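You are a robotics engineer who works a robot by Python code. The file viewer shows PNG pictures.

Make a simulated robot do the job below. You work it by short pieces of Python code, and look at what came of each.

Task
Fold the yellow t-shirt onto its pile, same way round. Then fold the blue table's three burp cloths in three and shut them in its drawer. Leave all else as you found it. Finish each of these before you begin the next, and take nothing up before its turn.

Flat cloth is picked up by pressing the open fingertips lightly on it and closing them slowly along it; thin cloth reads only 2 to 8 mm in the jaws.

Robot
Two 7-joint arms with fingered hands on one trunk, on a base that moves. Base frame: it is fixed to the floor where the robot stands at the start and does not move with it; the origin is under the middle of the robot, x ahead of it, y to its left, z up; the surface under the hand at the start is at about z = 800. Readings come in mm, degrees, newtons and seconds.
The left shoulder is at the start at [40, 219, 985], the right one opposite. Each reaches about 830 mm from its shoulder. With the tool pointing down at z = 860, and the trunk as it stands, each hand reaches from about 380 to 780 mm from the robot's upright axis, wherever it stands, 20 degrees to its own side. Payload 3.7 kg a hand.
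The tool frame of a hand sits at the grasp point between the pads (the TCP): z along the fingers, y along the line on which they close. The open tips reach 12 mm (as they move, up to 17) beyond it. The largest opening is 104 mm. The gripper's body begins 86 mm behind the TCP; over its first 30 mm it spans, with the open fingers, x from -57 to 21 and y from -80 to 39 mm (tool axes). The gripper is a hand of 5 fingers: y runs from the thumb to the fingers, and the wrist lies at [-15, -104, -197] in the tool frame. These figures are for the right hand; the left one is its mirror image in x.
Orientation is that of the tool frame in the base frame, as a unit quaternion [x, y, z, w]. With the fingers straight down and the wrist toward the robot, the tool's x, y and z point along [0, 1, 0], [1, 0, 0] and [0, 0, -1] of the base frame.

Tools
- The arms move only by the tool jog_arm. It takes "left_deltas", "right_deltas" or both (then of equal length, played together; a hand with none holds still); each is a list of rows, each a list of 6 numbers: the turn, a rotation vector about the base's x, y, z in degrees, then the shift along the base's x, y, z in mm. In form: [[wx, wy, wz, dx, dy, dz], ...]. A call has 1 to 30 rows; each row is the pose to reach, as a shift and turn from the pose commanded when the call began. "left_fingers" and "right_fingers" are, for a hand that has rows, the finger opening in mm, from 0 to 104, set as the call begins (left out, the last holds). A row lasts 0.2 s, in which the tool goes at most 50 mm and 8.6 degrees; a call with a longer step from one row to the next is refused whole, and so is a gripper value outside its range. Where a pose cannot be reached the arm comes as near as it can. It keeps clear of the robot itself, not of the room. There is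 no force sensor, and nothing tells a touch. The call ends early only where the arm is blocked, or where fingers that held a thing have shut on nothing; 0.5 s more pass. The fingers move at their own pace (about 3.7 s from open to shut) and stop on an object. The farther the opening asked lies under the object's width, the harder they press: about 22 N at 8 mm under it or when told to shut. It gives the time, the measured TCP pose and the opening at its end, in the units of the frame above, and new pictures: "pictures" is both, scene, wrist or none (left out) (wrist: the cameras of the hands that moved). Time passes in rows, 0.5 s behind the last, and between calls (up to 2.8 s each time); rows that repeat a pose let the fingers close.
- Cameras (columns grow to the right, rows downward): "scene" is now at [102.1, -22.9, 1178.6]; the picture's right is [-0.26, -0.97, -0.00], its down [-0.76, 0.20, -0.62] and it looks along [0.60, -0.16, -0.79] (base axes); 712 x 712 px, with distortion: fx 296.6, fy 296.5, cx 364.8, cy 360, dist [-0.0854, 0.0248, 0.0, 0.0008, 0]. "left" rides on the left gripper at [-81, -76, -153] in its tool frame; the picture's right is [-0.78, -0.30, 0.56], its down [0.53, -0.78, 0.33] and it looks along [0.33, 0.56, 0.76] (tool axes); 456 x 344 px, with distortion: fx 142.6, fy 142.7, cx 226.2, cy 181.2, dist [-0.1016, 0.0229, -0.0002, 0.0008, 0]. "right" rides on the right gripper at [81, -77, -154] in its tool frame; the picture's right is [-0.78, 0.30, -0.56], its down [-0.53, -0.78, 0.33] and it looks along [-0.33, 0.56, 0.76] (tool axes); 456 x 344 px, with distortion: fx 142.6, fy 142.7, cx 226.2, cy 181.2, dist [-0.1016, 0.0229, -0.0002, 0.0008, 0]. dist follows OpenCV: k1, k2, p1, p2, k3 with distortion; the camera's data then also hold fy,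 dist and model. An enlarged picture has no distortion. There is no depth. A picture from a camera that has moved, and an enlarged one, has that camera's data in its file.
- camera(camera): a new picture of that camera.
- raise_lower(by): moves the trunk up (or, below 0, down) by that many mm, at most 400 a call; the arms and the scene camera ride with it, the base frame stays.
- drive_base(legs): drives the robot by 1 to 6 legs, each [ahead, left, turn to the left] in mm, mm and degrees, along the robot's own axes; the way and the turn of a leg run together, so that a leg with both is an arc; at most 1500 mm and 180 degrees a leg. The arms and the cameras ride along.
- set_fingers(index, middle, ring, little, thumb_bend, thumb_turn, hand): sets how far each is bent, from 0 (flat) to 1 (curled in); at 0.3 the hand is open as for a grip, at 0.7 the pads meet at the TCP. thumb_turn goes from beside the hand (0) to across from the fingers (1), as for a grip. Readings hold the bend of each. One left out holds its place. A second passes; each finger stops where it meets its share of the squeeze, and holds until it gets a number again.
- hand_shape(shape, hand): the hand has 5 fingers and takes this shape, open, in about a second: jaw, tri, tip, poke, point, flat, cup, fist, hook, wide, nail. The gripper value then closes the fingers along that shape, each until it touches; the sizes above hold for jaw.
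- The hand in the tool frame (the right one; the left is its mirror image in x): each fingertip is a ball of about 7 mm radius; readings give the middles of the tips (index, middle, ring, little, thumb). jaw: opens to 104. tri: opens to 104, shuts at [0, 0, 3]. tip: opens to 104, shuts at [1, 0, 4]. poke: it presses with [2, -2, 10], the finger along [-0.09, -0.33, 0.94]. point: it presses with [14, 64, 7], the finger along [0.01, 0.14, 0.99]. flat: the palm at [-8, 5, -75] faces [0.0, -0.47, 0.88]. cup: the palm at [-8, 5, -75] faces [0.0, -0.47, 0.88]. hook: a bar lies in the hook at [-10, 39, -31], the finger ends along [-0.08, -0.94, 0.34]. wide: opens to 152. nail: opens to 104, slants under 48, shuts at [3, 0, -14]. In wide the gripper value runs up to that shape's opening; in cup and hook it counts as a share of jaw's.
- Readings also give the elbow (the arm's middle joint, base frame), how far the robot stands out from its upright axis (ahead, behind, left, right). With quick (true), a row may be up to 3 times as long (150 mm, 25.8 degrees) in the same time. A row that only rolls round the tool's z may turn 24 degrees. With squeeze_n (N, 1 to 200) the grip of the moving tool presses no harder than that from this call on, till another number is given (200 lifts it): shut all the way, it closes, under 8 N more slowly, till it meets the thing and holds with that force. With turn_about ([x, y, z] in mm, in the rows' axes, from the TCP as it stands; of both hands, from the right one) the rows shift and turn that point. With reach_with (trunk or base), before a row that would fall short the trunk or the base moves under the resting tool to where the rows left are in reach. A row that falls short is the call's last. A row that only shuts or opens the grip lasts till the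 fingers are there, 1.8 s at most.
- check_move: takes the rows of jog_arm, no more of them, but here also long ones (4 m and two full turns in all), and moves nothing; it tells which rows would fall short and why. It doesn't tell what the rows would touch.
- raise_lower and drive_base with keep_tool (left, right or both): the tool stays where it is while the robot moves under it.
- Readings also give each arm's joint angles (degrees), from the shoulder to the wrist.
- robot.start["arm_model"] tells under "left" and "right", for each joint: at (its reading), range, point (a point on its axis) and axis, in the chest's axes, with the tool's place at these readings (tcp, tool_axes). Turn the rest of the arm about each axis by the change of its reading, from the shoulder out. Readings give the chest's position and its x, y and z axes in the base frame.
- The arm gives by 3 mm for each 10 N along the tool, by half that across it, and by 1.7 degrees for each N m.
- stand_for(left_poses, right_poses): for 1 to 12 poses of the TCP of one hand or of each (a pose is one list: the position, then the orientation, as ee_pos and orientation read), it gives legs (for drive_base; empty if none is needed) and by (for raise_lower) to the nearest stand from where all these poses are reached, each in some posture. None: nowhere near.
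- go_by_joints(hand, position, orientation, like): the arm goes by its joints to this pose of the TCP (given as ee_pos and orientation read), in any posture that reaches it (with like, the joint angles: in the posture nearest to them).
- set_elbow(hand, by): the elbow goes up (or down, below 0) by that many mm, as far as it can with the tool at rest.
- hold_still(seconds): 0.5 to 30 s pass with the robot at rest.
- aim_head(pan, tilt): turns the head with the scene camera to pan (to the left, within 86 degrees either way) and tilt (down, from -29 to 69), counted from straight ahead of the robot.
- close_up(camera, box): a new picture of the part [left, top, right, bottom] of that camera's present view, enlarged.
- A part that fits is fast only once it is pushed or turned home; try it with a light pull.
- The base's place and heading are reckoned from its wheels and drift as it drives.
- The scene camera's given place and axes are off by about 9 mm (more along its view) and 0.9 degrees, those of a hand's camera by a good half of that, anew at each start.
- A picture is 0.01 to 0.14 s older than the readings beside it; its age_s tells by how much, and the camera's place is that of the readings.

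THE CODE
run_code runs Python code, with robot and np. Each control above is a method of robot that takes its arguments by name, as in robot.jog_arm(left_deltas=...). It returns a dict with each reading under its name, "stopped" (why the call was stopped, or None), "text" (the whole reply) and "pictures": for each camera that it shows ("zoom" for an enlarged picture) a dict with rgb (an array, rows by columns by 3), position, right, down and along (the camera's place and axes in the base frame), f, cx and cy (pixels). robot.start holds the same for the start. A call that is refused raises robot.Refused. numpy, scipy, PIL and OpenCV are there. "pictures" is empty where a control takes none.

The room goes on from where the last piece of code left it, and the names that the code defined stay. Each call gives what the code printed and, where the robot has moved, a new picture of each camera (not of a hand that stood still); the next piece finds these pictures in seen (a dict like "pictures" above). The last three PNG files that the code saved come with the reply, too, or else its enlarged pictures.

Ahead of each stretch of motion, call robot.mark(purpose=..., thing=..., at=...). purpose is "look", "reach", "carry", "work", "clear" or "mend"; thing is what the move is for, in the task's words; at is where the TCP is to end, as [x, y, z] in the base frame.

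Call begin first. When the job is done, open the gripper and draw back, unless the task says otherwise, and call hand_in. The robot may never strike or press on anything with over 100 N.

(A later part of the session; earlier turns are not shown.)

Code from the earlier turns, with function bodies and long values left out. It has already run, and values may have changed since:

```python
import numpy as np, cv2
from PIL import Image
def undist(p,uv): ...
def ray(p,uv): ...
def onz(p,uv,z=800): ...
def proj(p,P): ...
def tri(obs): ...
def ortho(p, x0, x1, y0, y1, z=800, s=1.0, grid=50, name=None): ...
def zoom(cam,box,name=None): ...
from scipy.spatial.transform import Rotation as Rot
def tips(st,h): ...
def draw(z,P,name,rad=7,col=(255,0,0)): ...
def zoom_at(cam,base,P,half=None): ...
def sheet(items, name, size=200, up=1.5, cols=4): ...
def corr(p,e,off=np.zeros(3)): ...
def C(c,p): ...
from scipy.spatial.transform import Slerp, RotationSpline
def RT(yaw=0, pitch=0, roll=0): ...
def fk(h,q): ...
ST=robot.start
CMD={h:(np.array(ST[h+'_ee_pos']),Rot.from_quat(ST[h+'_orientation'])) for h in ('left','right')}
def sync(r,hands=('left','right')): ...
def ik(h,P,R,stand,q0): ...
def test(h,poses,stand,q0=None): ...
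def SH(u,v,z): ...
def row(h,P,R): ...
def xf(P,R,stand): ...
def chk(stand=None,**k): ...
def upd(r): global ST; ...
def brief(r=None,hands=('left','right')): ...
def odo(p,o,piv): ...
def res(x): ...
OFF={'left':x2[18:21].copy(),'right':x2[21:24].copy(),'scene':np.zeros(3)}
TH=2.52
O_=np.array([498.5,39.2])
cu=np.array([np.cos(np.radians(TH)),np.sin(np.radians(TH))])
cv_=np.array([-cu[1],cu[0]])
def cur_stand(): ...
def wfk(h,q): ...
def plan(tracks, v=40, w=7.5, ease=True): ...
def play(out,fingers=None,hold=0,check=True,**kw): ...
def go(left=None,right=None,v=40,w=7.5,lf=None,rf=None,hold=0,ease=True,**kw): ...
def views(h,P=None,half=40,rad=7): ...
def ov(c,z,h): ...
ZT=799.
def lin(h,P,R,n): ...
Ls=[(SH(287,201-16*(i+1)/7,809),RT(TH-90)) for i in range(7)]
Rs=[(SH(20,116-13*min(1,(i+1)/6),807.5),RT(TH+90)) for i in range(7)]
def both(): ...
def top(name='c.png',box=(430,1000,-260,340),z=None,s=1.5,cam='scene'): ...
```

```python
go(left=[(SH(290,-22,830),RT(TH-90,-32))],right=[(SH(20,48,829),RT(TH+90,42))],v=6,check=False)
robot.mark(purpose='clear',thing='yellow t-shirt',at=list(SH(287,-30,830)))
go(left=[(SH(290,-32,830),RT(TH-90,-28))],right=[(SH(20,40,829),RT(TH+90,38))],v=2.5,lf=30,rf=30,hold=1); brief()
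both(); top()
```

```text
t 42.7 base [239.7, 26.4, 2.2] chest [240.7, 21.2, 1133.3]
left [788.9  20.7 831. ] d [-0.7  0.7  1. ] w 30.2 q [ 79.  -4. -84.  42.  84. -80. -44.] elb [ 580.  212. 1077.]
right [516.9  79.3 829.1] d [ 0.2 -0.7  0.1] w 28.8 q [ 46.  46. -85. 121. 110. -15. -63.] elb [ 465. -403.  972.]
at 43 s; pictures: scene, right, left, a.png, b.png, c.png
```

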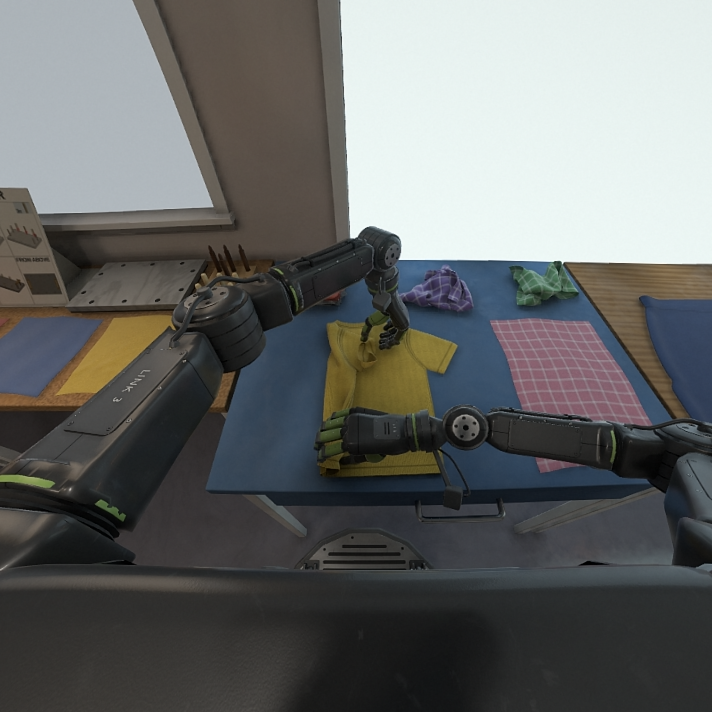

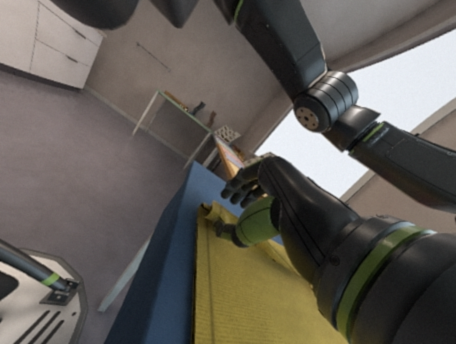

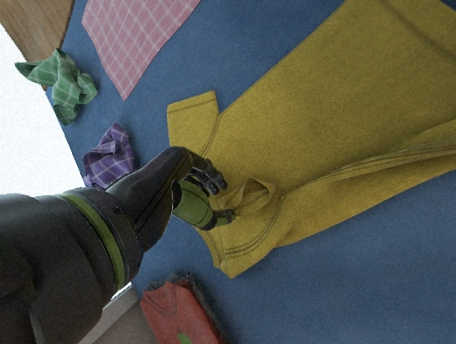

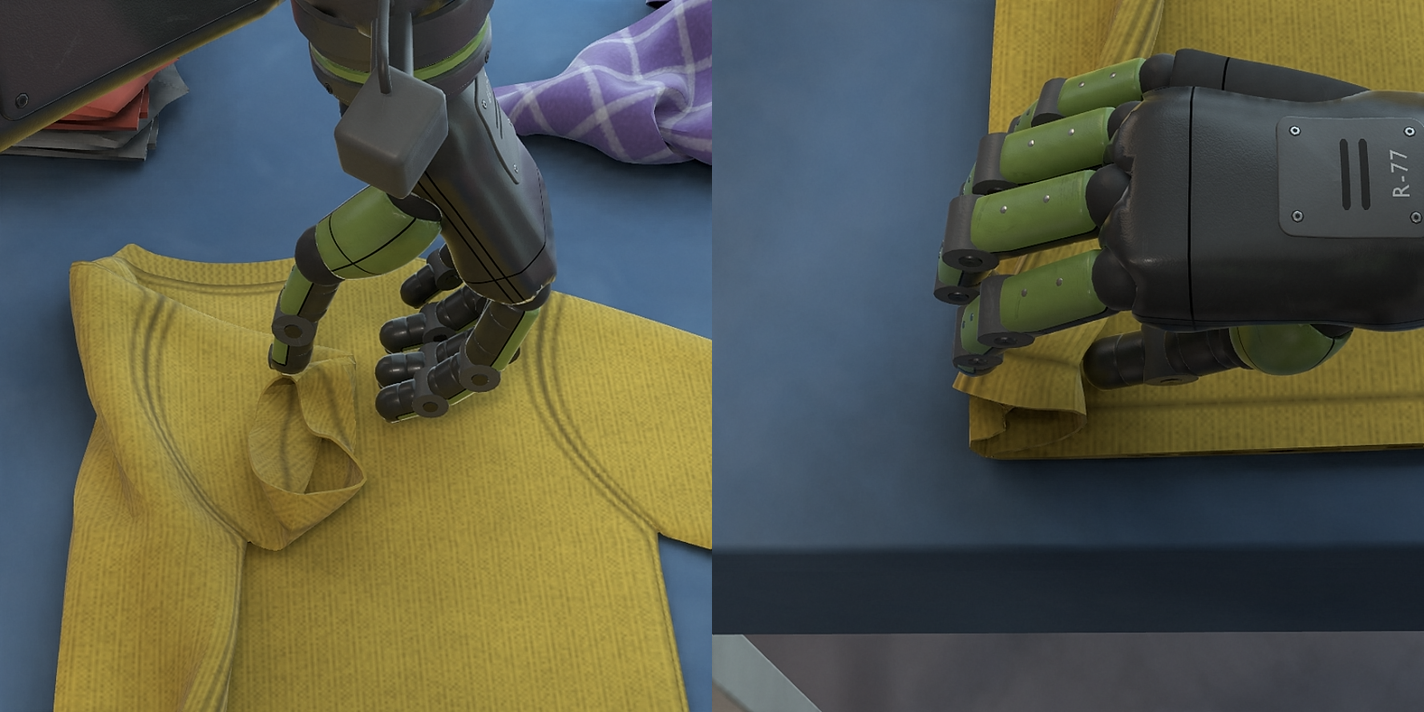

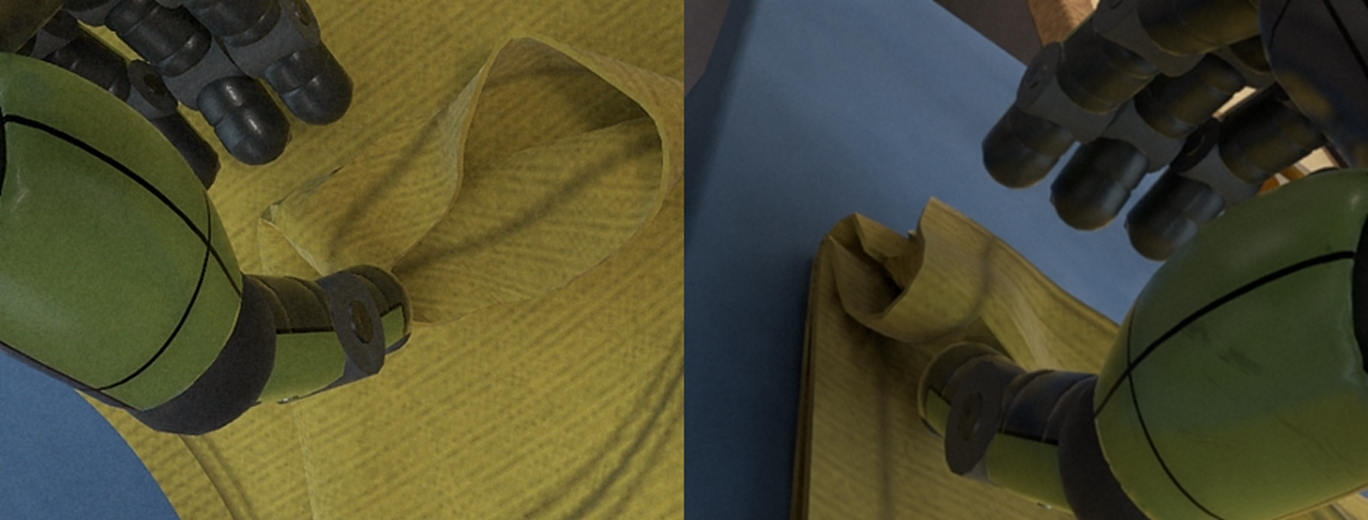

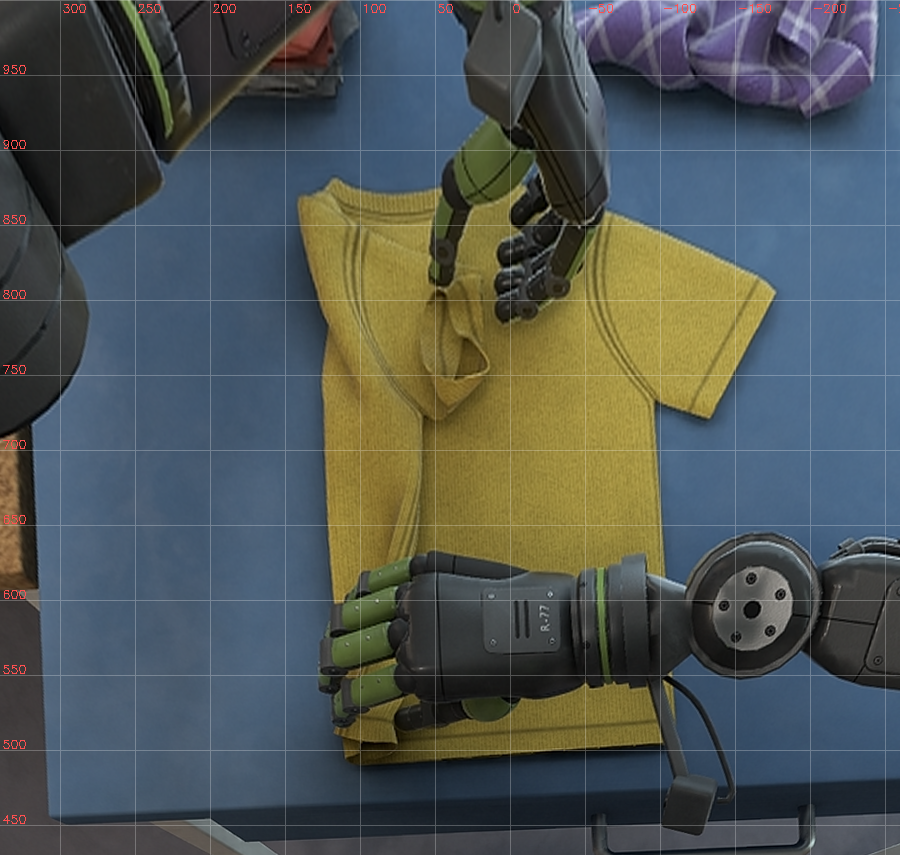

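```python
aL,bL=views('left'); aR,bR=views('right')
def T2(h,a,b,pa,pb):
    X,e=tri([(C('scene',a),pa),(C(h,b),pb)]); d=X[:2]-O_; return X,e,'uv',np.array([d@cu,d@cv_])
def bb(u,v,right): return ((u-(684 if right else 0))/1.5,v/1.5)
print('hem corner tip',T2('right',aR,bR,(955-712,386),bb(932,198,1)))
print('hem bend',T2('right',aR,bR,(1085-712,415),bb(872,325,1)))
print('fold top',T2('right',aR,bR,(972-712,441),bb(832,236,1)))
print('cuff tip',T2('left',aL,bL,(354,362),bb(270,215,0)))
print('cuff inner lip',T2('left',aL,bL,(366,482),bb(520,38,0)))
print('cuff top end',T2('left',aL,bL,(292,378),bb(392,272,0)))
for h in('left','right'):
    t=tips(ST,h)+OFF[h]; print(h,np.c_[(t[:,:2]-O_)@cu,(t[:,:2]-O_)@cv_,t[:,2]], ST[h+'_fingertips'])
```

```text
hem corner tip (array([507. , 113.5, 818.1]), [0.6, 0.6], 'uv', array([11.8, 73.9]))
hem bend (array([500.8,  74.3, 811.3]), [0.7, 0.7], 'uv', array([ 3.8, 35. ]))
fold top (array([495.3, 108.9, 802. ]), [0.0, 0.0], 'uv', array([-0.1, 69.8]))
cuff tip (array([810. ,  17.8, 809.6]), [0.9, 0.9], 'uv', array([310.2, -35.1]))
cuff inner lip (array([744.3,  12.4, 814.8]), [0.6, 0.6], 'uv', array([244.4, -37.6]))
cuff top end (array([785.7,  40.3, 825.5]), [2.4, 2.4], 'uv', array([287. , -11.5]))
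left [[281.7 -50.3 817.8]
 [299.9 -49.9 816.9]
 [314.7 -52.7 820.8]
 [329.3 -60.4 829.2]
 [288.5 -10.8 838.9]] [[-6.5, 21.3, 3.7], [11.7, 21.3, 4.5], [26.5, 22.0, -0.4], [41.0, 24.8, -11.5], [0.3, -23.5, 3.6]]
right [[ 14.   64.6 838.9]
 [ 31.6  63.1 839.6]
 [ 47.7  62.  843.1]
 [ 63.3  54.5 853.3]
 [ 20.4  28.1 811.4]] [[6.5, 22.0, 4.9], [-11.1, 21.4, 3.5], [-27.2, 22.8, 0.1], [-42.8, 23.3, -12.4], [-0.2, -23.7, 3.9]]
at 43 s; pictures: 155_zoom.png, 158_zoom.png, 159_zoom.png
```

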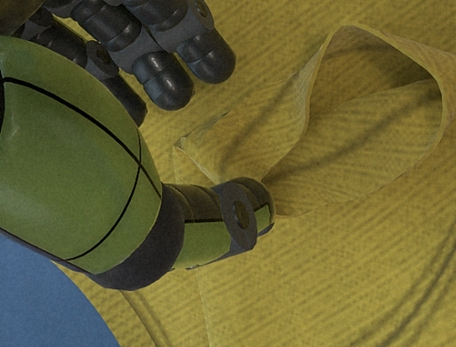

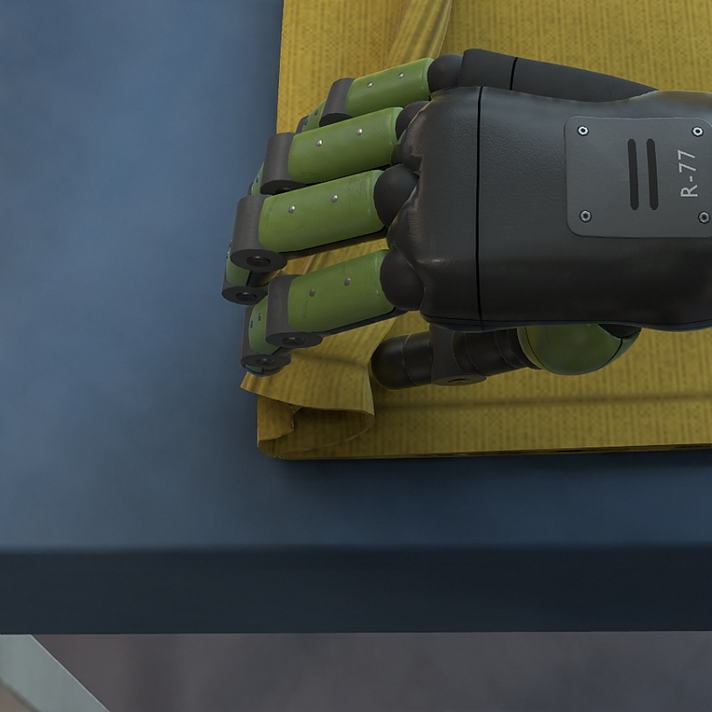

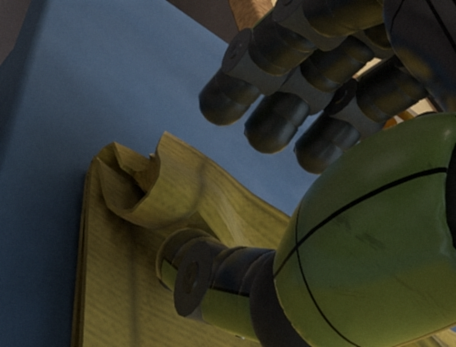

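```python
def at(h,digit,P,R):
    t=np.array(ST[h+'_fingertips']); t=t[4] if digit=='thumb' else (t[0]+t[1])/2
    return (np.array(P)-R.apply(t)-OFF[h],R)
robot.mark(purpose='work',thing='yellow t-shirt',at=list(SH(24,-40,825)))
Rr=RT(TH+90,-12); Rl=RT(TH-90,12)
go(left=[at('left','thumb',SH(280,8,843),RT(TH-90,-8)),at('left','thumb',SH(272,26,835),Rl),at('left','thumb',SH(270,22,820),Rl)],
   right=[at('right','f',SH(23,72,843),RT(TH+90,8)),at('right','f',SH(23,90,834),Rr),at('right','f',SH(23,88,820),Rr)],v=14)
go(left=[at('left','thumb',SH(266,-15,820),Rl),at('left','thumb',SH(260,-58,817),Rl)],
   right=[at('right','f',SH(23,40,821),Rr),at('right','f',SH(21,-14,816),Rr)],v=11); brief()
both(); top()
```

```text
t 48.8 base [239.7, 26.4, 2.2] chest [240.9, 22.1, 1133.4]
left [761.5 -27.1 826.8] d [-1.   0.4  1.4] w 30.2 q [ 62.  13. -66.  66.  96. -59. -53.] elb [547. 309. 995.]
right [518.4  -0.2 825.2] d [-0.3 -0.9  0.6] w 28.8 q [ 77.  36. -98. 130.  69. -60.   7.] elb [ 557. -351. 1071.]
at 49 s; pictures: scene, right, left, a.png, b.png, c.png
```

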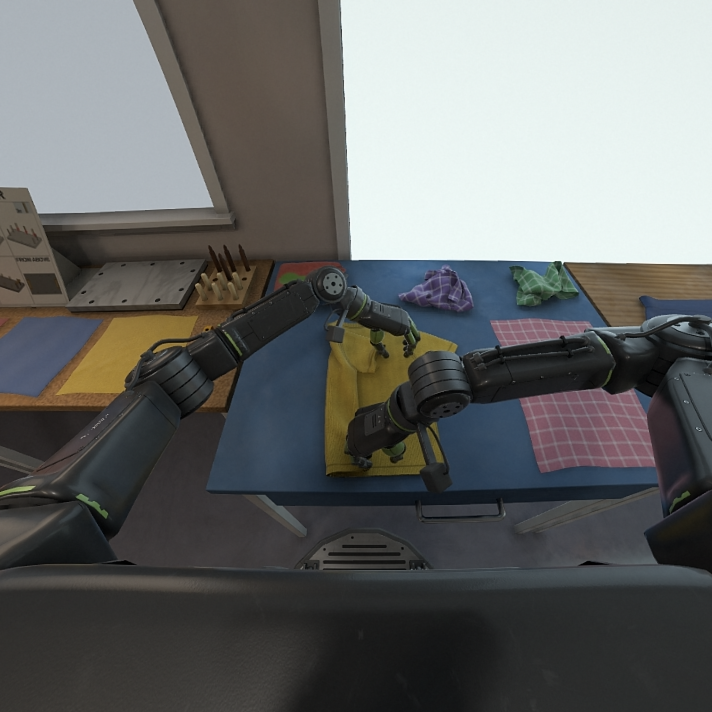

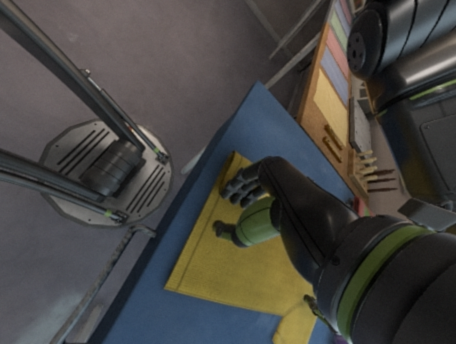

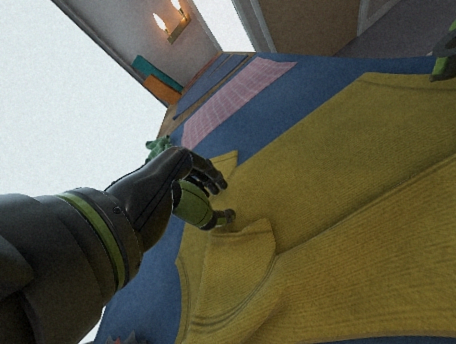

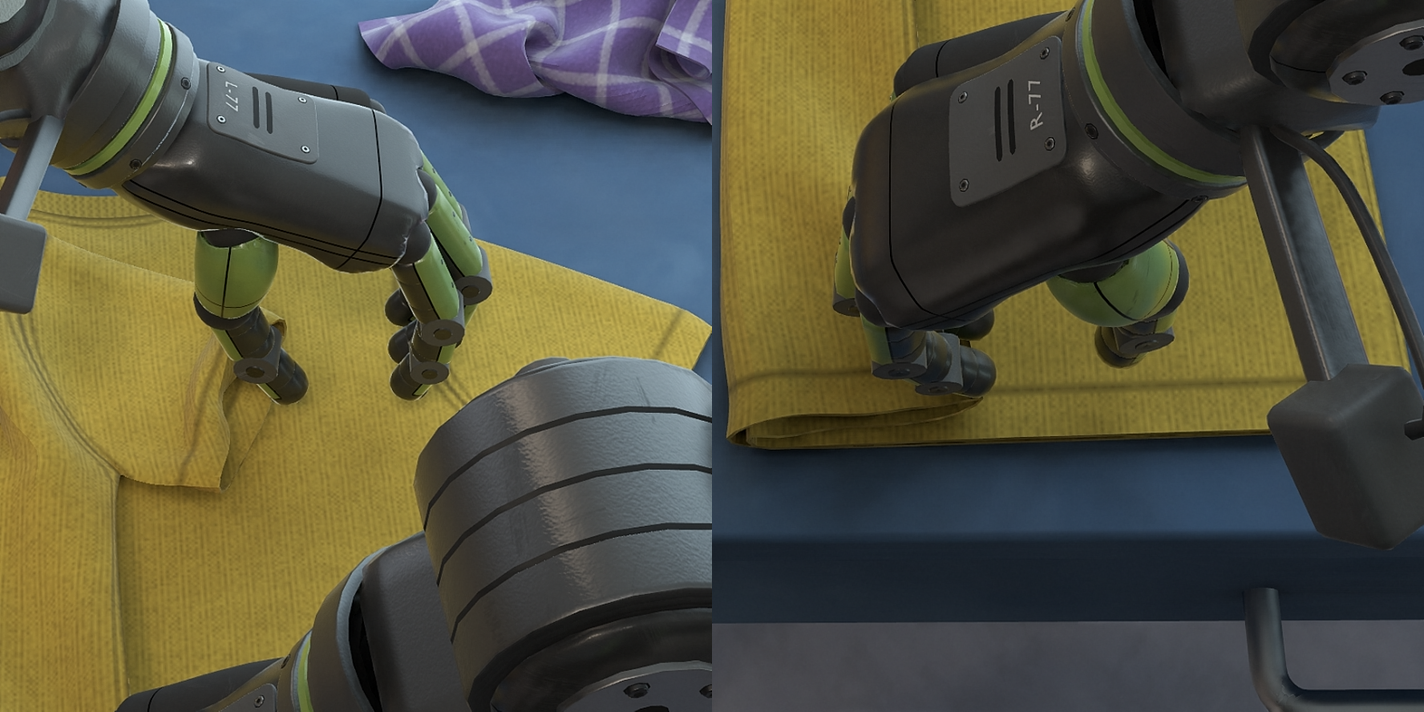

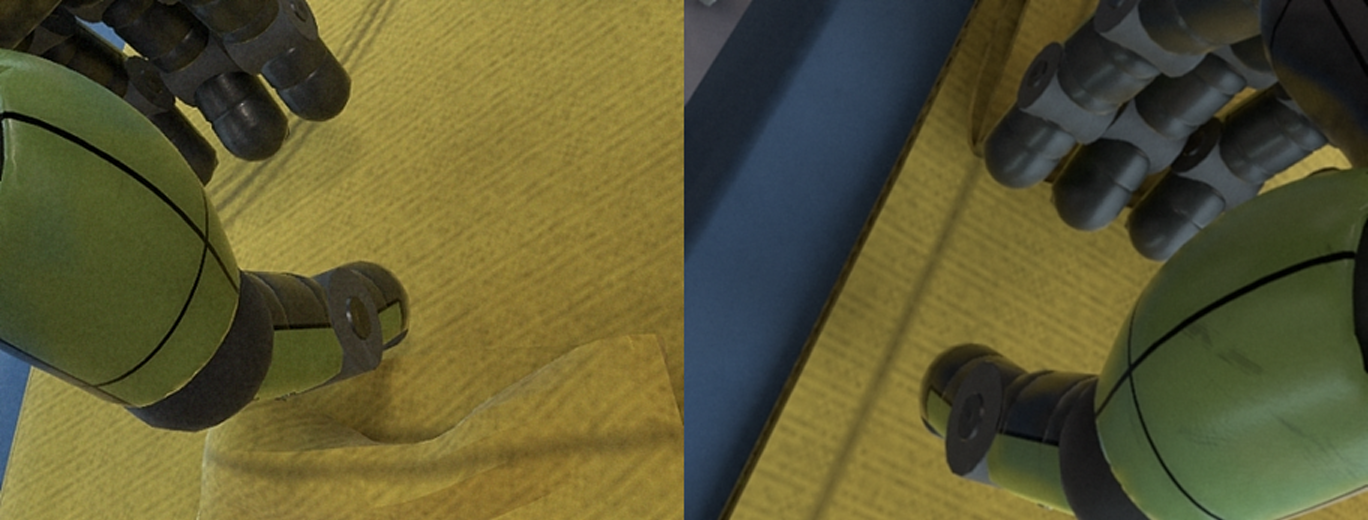

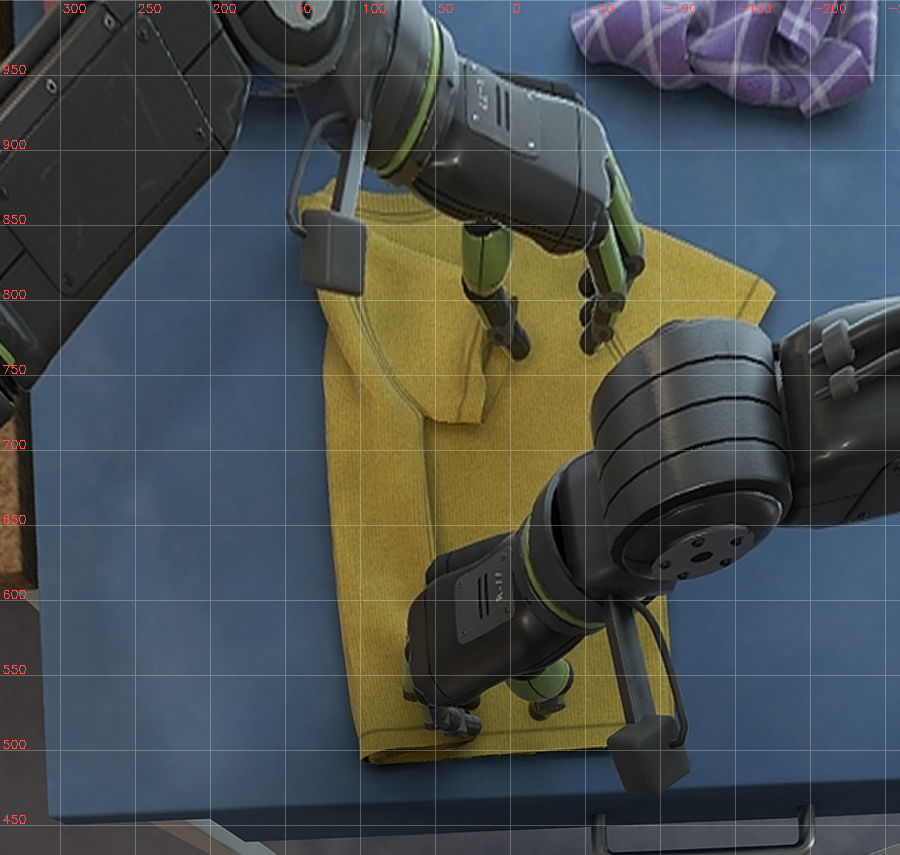

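```python
def UV(P): 
    P=np.array(P,float).reshape(-1,3); return np.c_[(P[:,:2]-O_)@cu,(P[:,:2]-O_)@cv_,P[:,2]]
print(UV([[806,-176,803],[722,-133,803]]))
robot.mark(purpose='reach',thing='yellow t-shirt',at=list(SH(290,-196,822)))
go(left=[(SH(235,-60,865),RT(TH-90,6)),(SH(160,-30,880),RT(TH-90)),(SH(50,-80,865),RT(TH-90)),(SH(20,-114,822),RT(TH-90))],
   right=[(SH(30,-100,865),RT(TH+90,-6)),(SH(110,-215,880),RT(TH+90)),(SH(255,-215,865),RT(TH+90)),(SH(289,-196,822),RT(TH+90))],lf=33,rf=38,v=35); brief()
both(); top()
for h in('left','right'): print(h,UV(tips(ST,h)+OFF[h]))
```

```text
[[ 297.7 -228.5  803. ]
 [ 215.7 -181.9  803. ]]
t 52.7 base [239.7, 26.4, 2.2] chest [240.9, 21.4, 1133.5]
left [522.8 -73.4 823.6] d [-0.7  0.4  1.6] w 33.2 q [ 61.  16. -85. 117.  59. -63.   8.] elb [537. 323. 983.]
right [ 795.3 -144.5  822.1] d [-0.5 -0.6  0.1] w 35.7 q [ 76.  39. -86.  64. 118. -67. -75.] elb [ 547. -366. 1071.]
left [[  12.5 -139.9  819.7]
 [  29.6 -138.6  820.4]
 [  44.9 -139.5  823.7]
 [  60.2 -142.4  835.3]
 [  18.5  -92.   820. ]]
right [[ 282.8 -165.3  817.6]
 [ 299.5 -166.   817.6]
 [ 316.  -165.5  822.1]
 [ 330.6 -164.5  834.6]
 [ 288.7 -218.2  818.4]]
at 53 s; pictures: scene, right, left, a.png, b.png, c.png
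```

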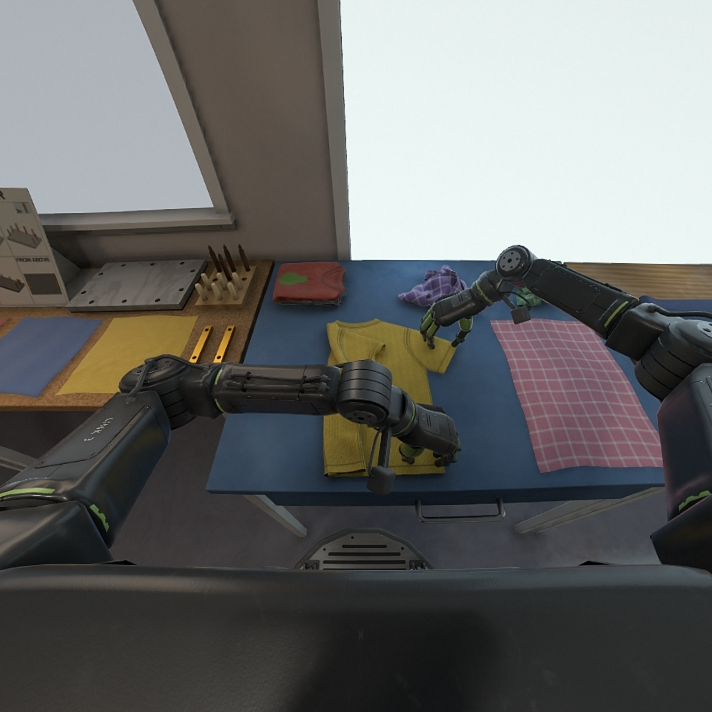

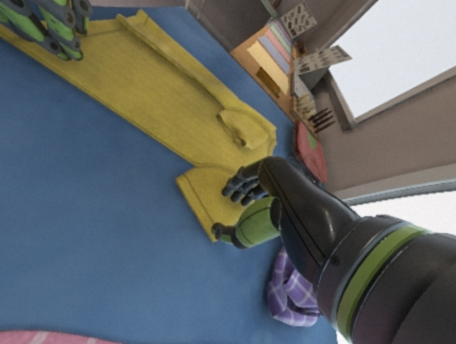

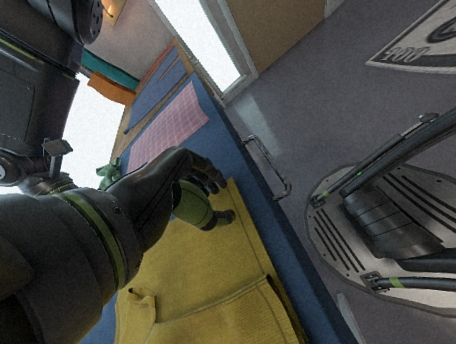

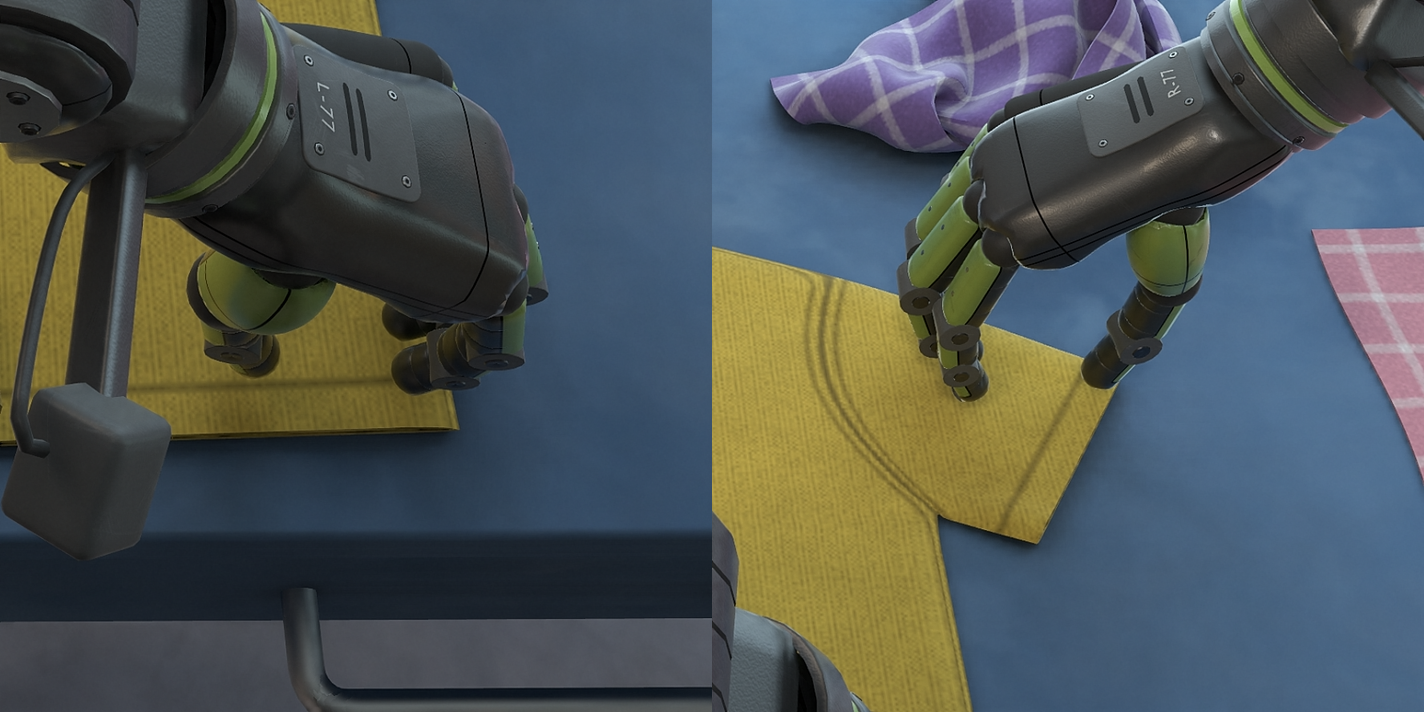

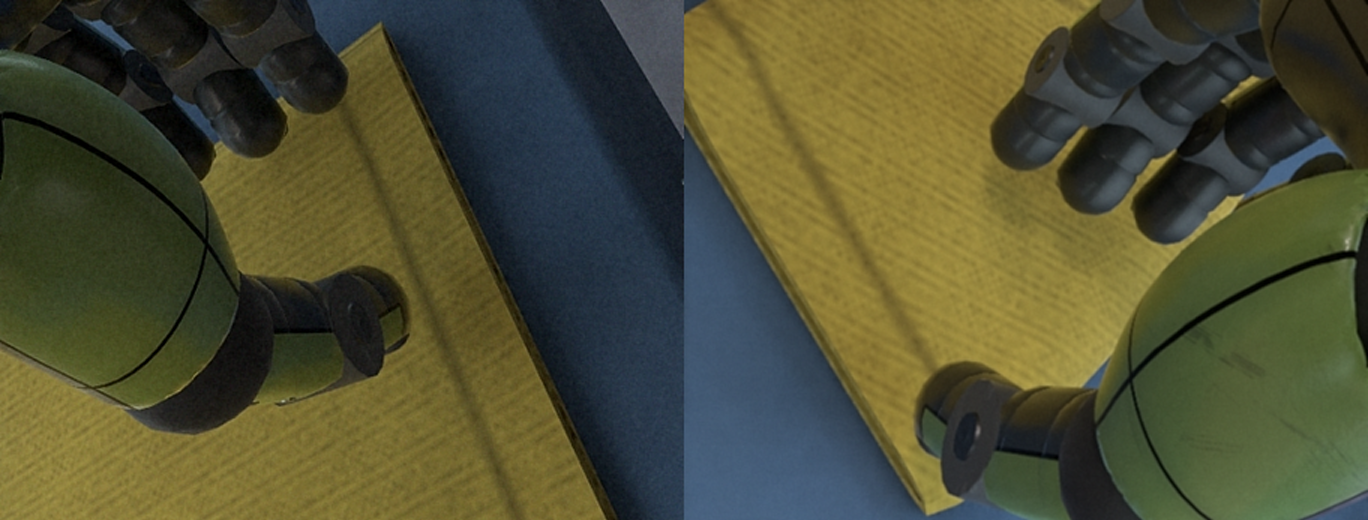

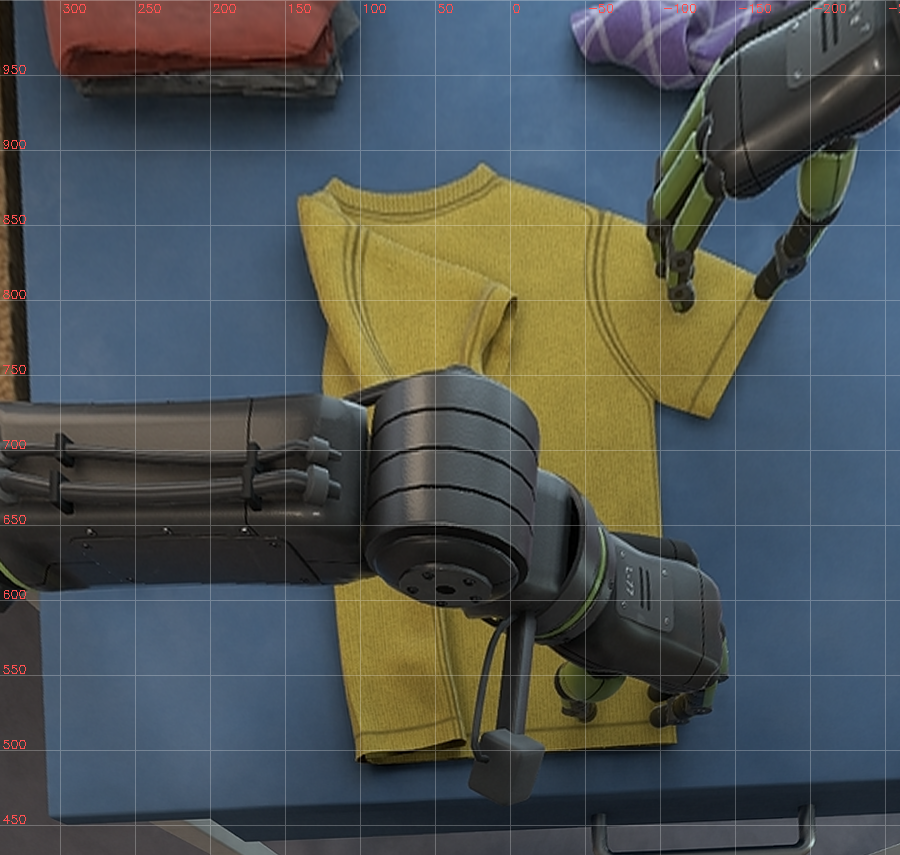

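```python
def pinch(ends,n=7,hold=3):
    # ends: {hand:(P,R)} pose at the end of the closing
    play({h:lin(h,P,R,n) for h,(P,R) in ends.items()},{h:0 for h in ends},hold=hold)
go(left=[(SH(20,-124,809),RT(TH-90))],right=[(SH(289,-200,807.5),RT(TH+90))],v=6); brief()
robot.mark(purpose='work',thing='yellow t-shirt',at=list(SH(290,10,830)))
pinch({'left':(SH(20,-111,809),RT(TH-90)),'right':(SH(289,-184,807.5),RT(TH+90))}); brief()
go(right=[(SH(289,-168,848),RT(TH+90)),(SH(289,-128,878),RT(TH+90,-4)),(SH(289,-72,886),RT(TH+90,-8))],
   left=[(SH(20,-106,827),RT(TH-90,3)),(SH(20,-96,840),RT(TH-90,8)),(SH(20,-82,846),RT(TH-90,14))],v=16); brief()
both()
```

```text
t 54.0 base [239.7, 26.4, 2.2] chest [239.6, 22.0, 1133.6]
left [522.9 -82.2 812.8] d [-1.   1.6  3.8] w 33.6 q [ 60.  14. -86. 114.  57. -62.   7.] elb [536. 315. 977.]
right [ 795.8 -147.6  811.8] d [-0.2  0.3  4.3] w 37.8 q [ 74.  38. -85.  62. 118. -67. -76.] elb [ 547. -364. 1065.]
t 56.4 base [239.7, 26.4, 2.2] chest [239.5, 21.5, 1134.0]
left [522.9 -70.6 813.5] d [-0.5  0.2  4.5] w 0.0 q [ 59.  17. -85. 116.  58. -61.   6.] elb [533. 328. 979.]
right [ 795.4 -131.8  812.1] d [0.1 0.1 4.6] w 0.0 q [ 75.  37. -88.  63. 118. -65. -75.] elb [ 552. -359. 1068.]
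t 59.9 base [239.7, 26.4, 2.2] chest [240.9, 22.4, 1132.9]
left [520.8 -41.  847.4] d [-1.3  0.8  1.4] w 0.0 q [ 56.  31. -81. 126.  61. -48.   0.] elb [500. 398. 979.]
right [790.3 -19.6 886.1] d [-0.1  0.4  0.1] w 0.0 q [ 87.  24. -91.  68. 111. -67. -52.] elb [ 589. -293. 1116.]
at 60 s; pictures: scene, right, left, a.png, b.png
```

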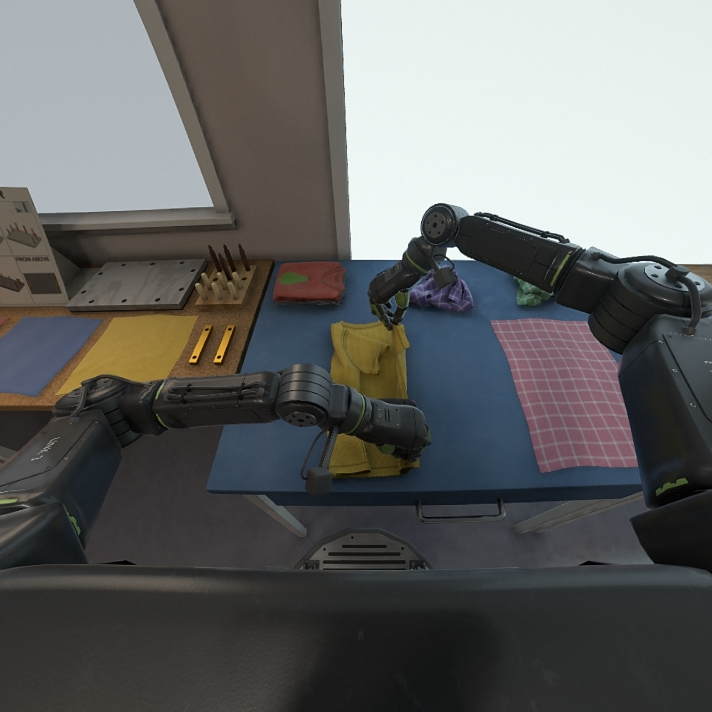

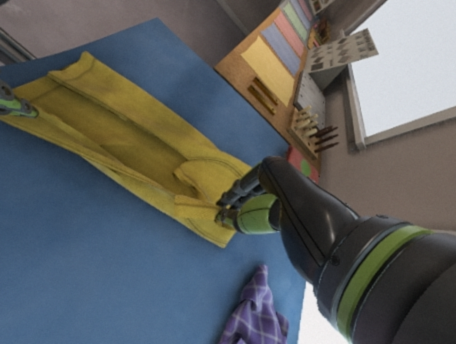

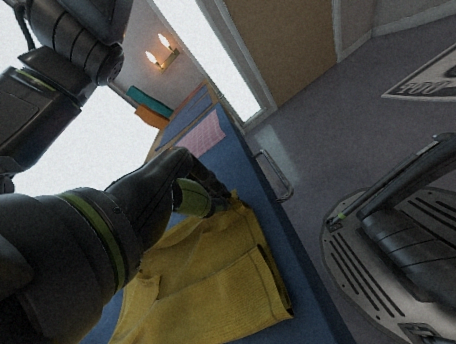

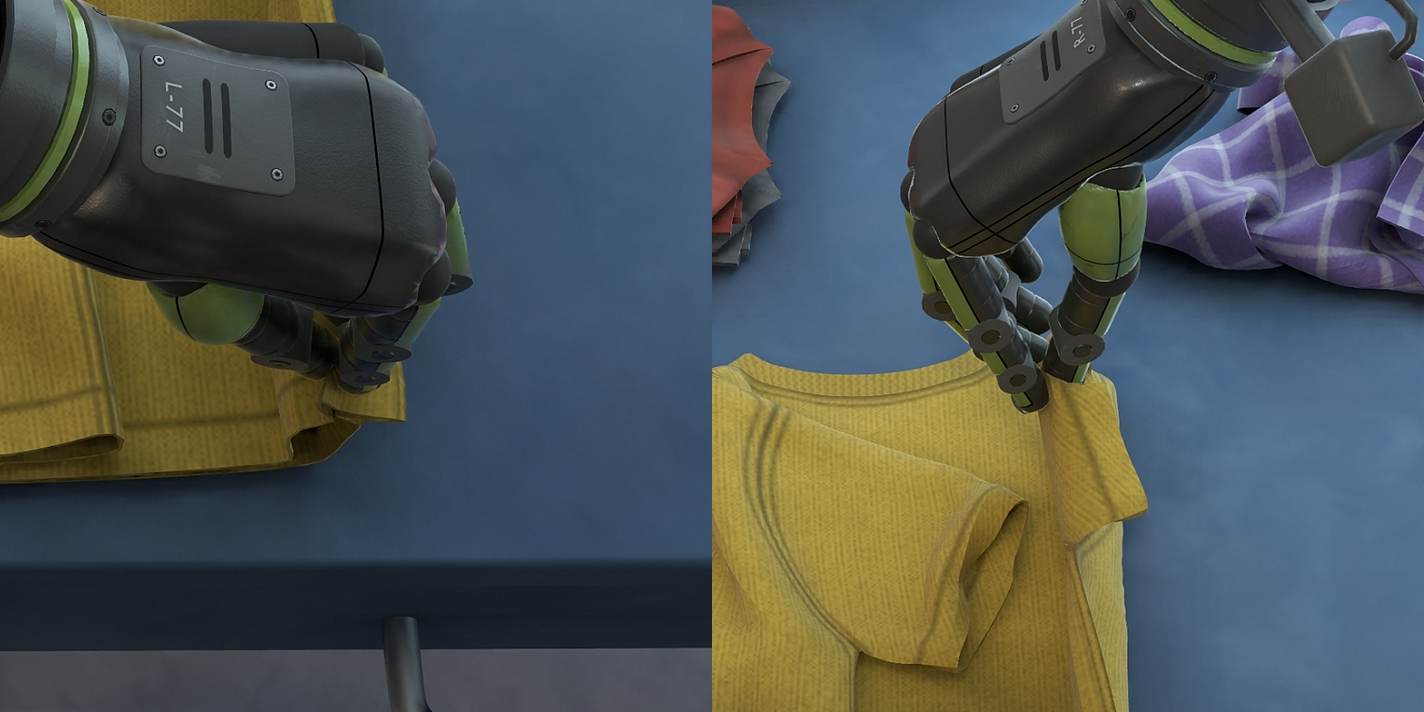

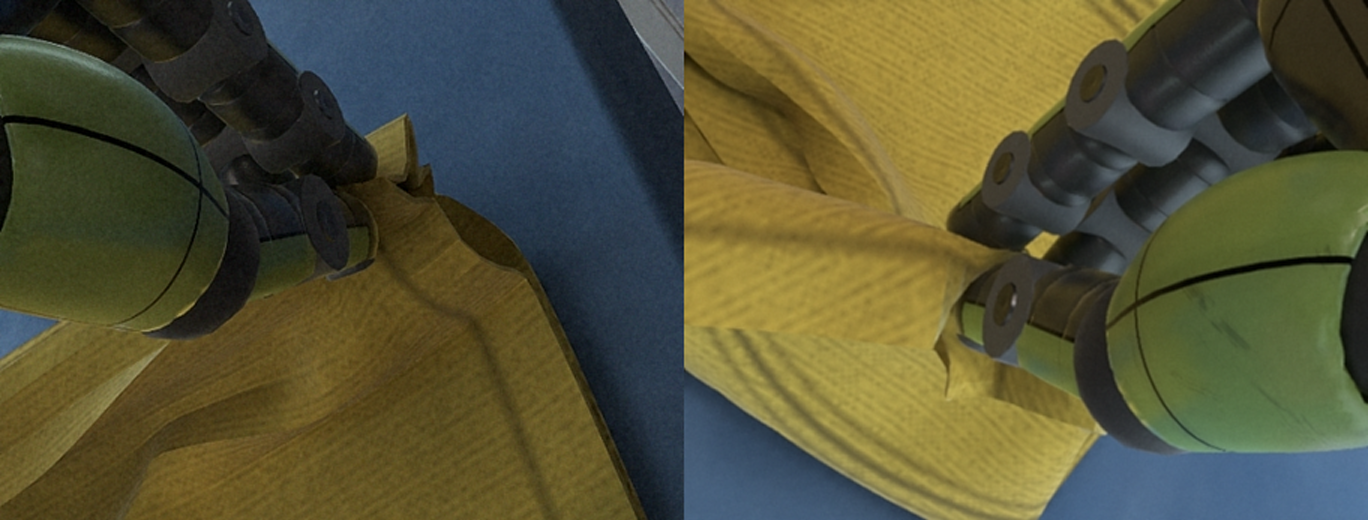

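```python
go(right=[(SH(289,-30,872),RT(TH+90,-18)),(SH(291,2,842),RT(TH+90,-28)),(SH(291,6,834),RT(TH+90,-28))],
   left=[(SH(20,-68,842),RT(TH-90,28)),(SH(20,-58,832),RT(TH-90,38)),(SH(20,-58,828),RT(TH-90,38))],v=14); brief()
robot.mark(purpose='clear',thing='yellow t-shirt',at=list(SH(291,16,836)))
go(right=[(SH(291,16,837),RT(TH+90,-24))],left=[(SH(20,-50,829),RT(TH-90,35))],v=2.5,lf=30,rf=30,hold=1); brief()
def both():
    global aL,bL,aR,bR
    aL,bL=views('left'); aR,bR=views('right')
    Image.fromarray(np.hstack([aL['rgb'],aR['rgb']])).save('a.png')
    Image.fromarray(cv2.resize(np.hstack([bL['rgb'],bR['rgb']]),None,fx=1.5,fy=1.5,interpolation=cv2.INTER_CUBIC)).save('b.png')
both(); top()
```

```text
t 62.9 base [239.7, 26.4, 2.2] chest [240.6, 23.9, 1133.5]
left [519.4 -17.1 829.3] d [-1.6  0.8  1.3] w 0.0 q [ 43.  45. -82. 121. 104. -17. -58.] elb [426. 460. 962.]
right [789.   56.8 833.8] d [ 0.  -1.2 -0.2] w 0.0 q [ 86.  -1. -99.  46.  99. -73. -44.] elb [ 601. -154. 1107.]
t 64.4 base [239.7, 26.4, 2.2] chest [240.9, 23.8, 1132.3]
left [519.2  -8.9 830.3] d [-1.5  1.   1.3] w 31.5 q [ 48.  46. -86. 122.  98. -17. -49.] elb [435. 465. 977.]
right [788.   67.2 837.4] d [-0.5 -0.8  0.4] w 29.4 q [ 84.  -0. -94.  48.  97. -73. -44.] elb [ 602. -161. 1099.]
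at 64 s; pictures: scene, right, left, a.png, b.png, c.png
```

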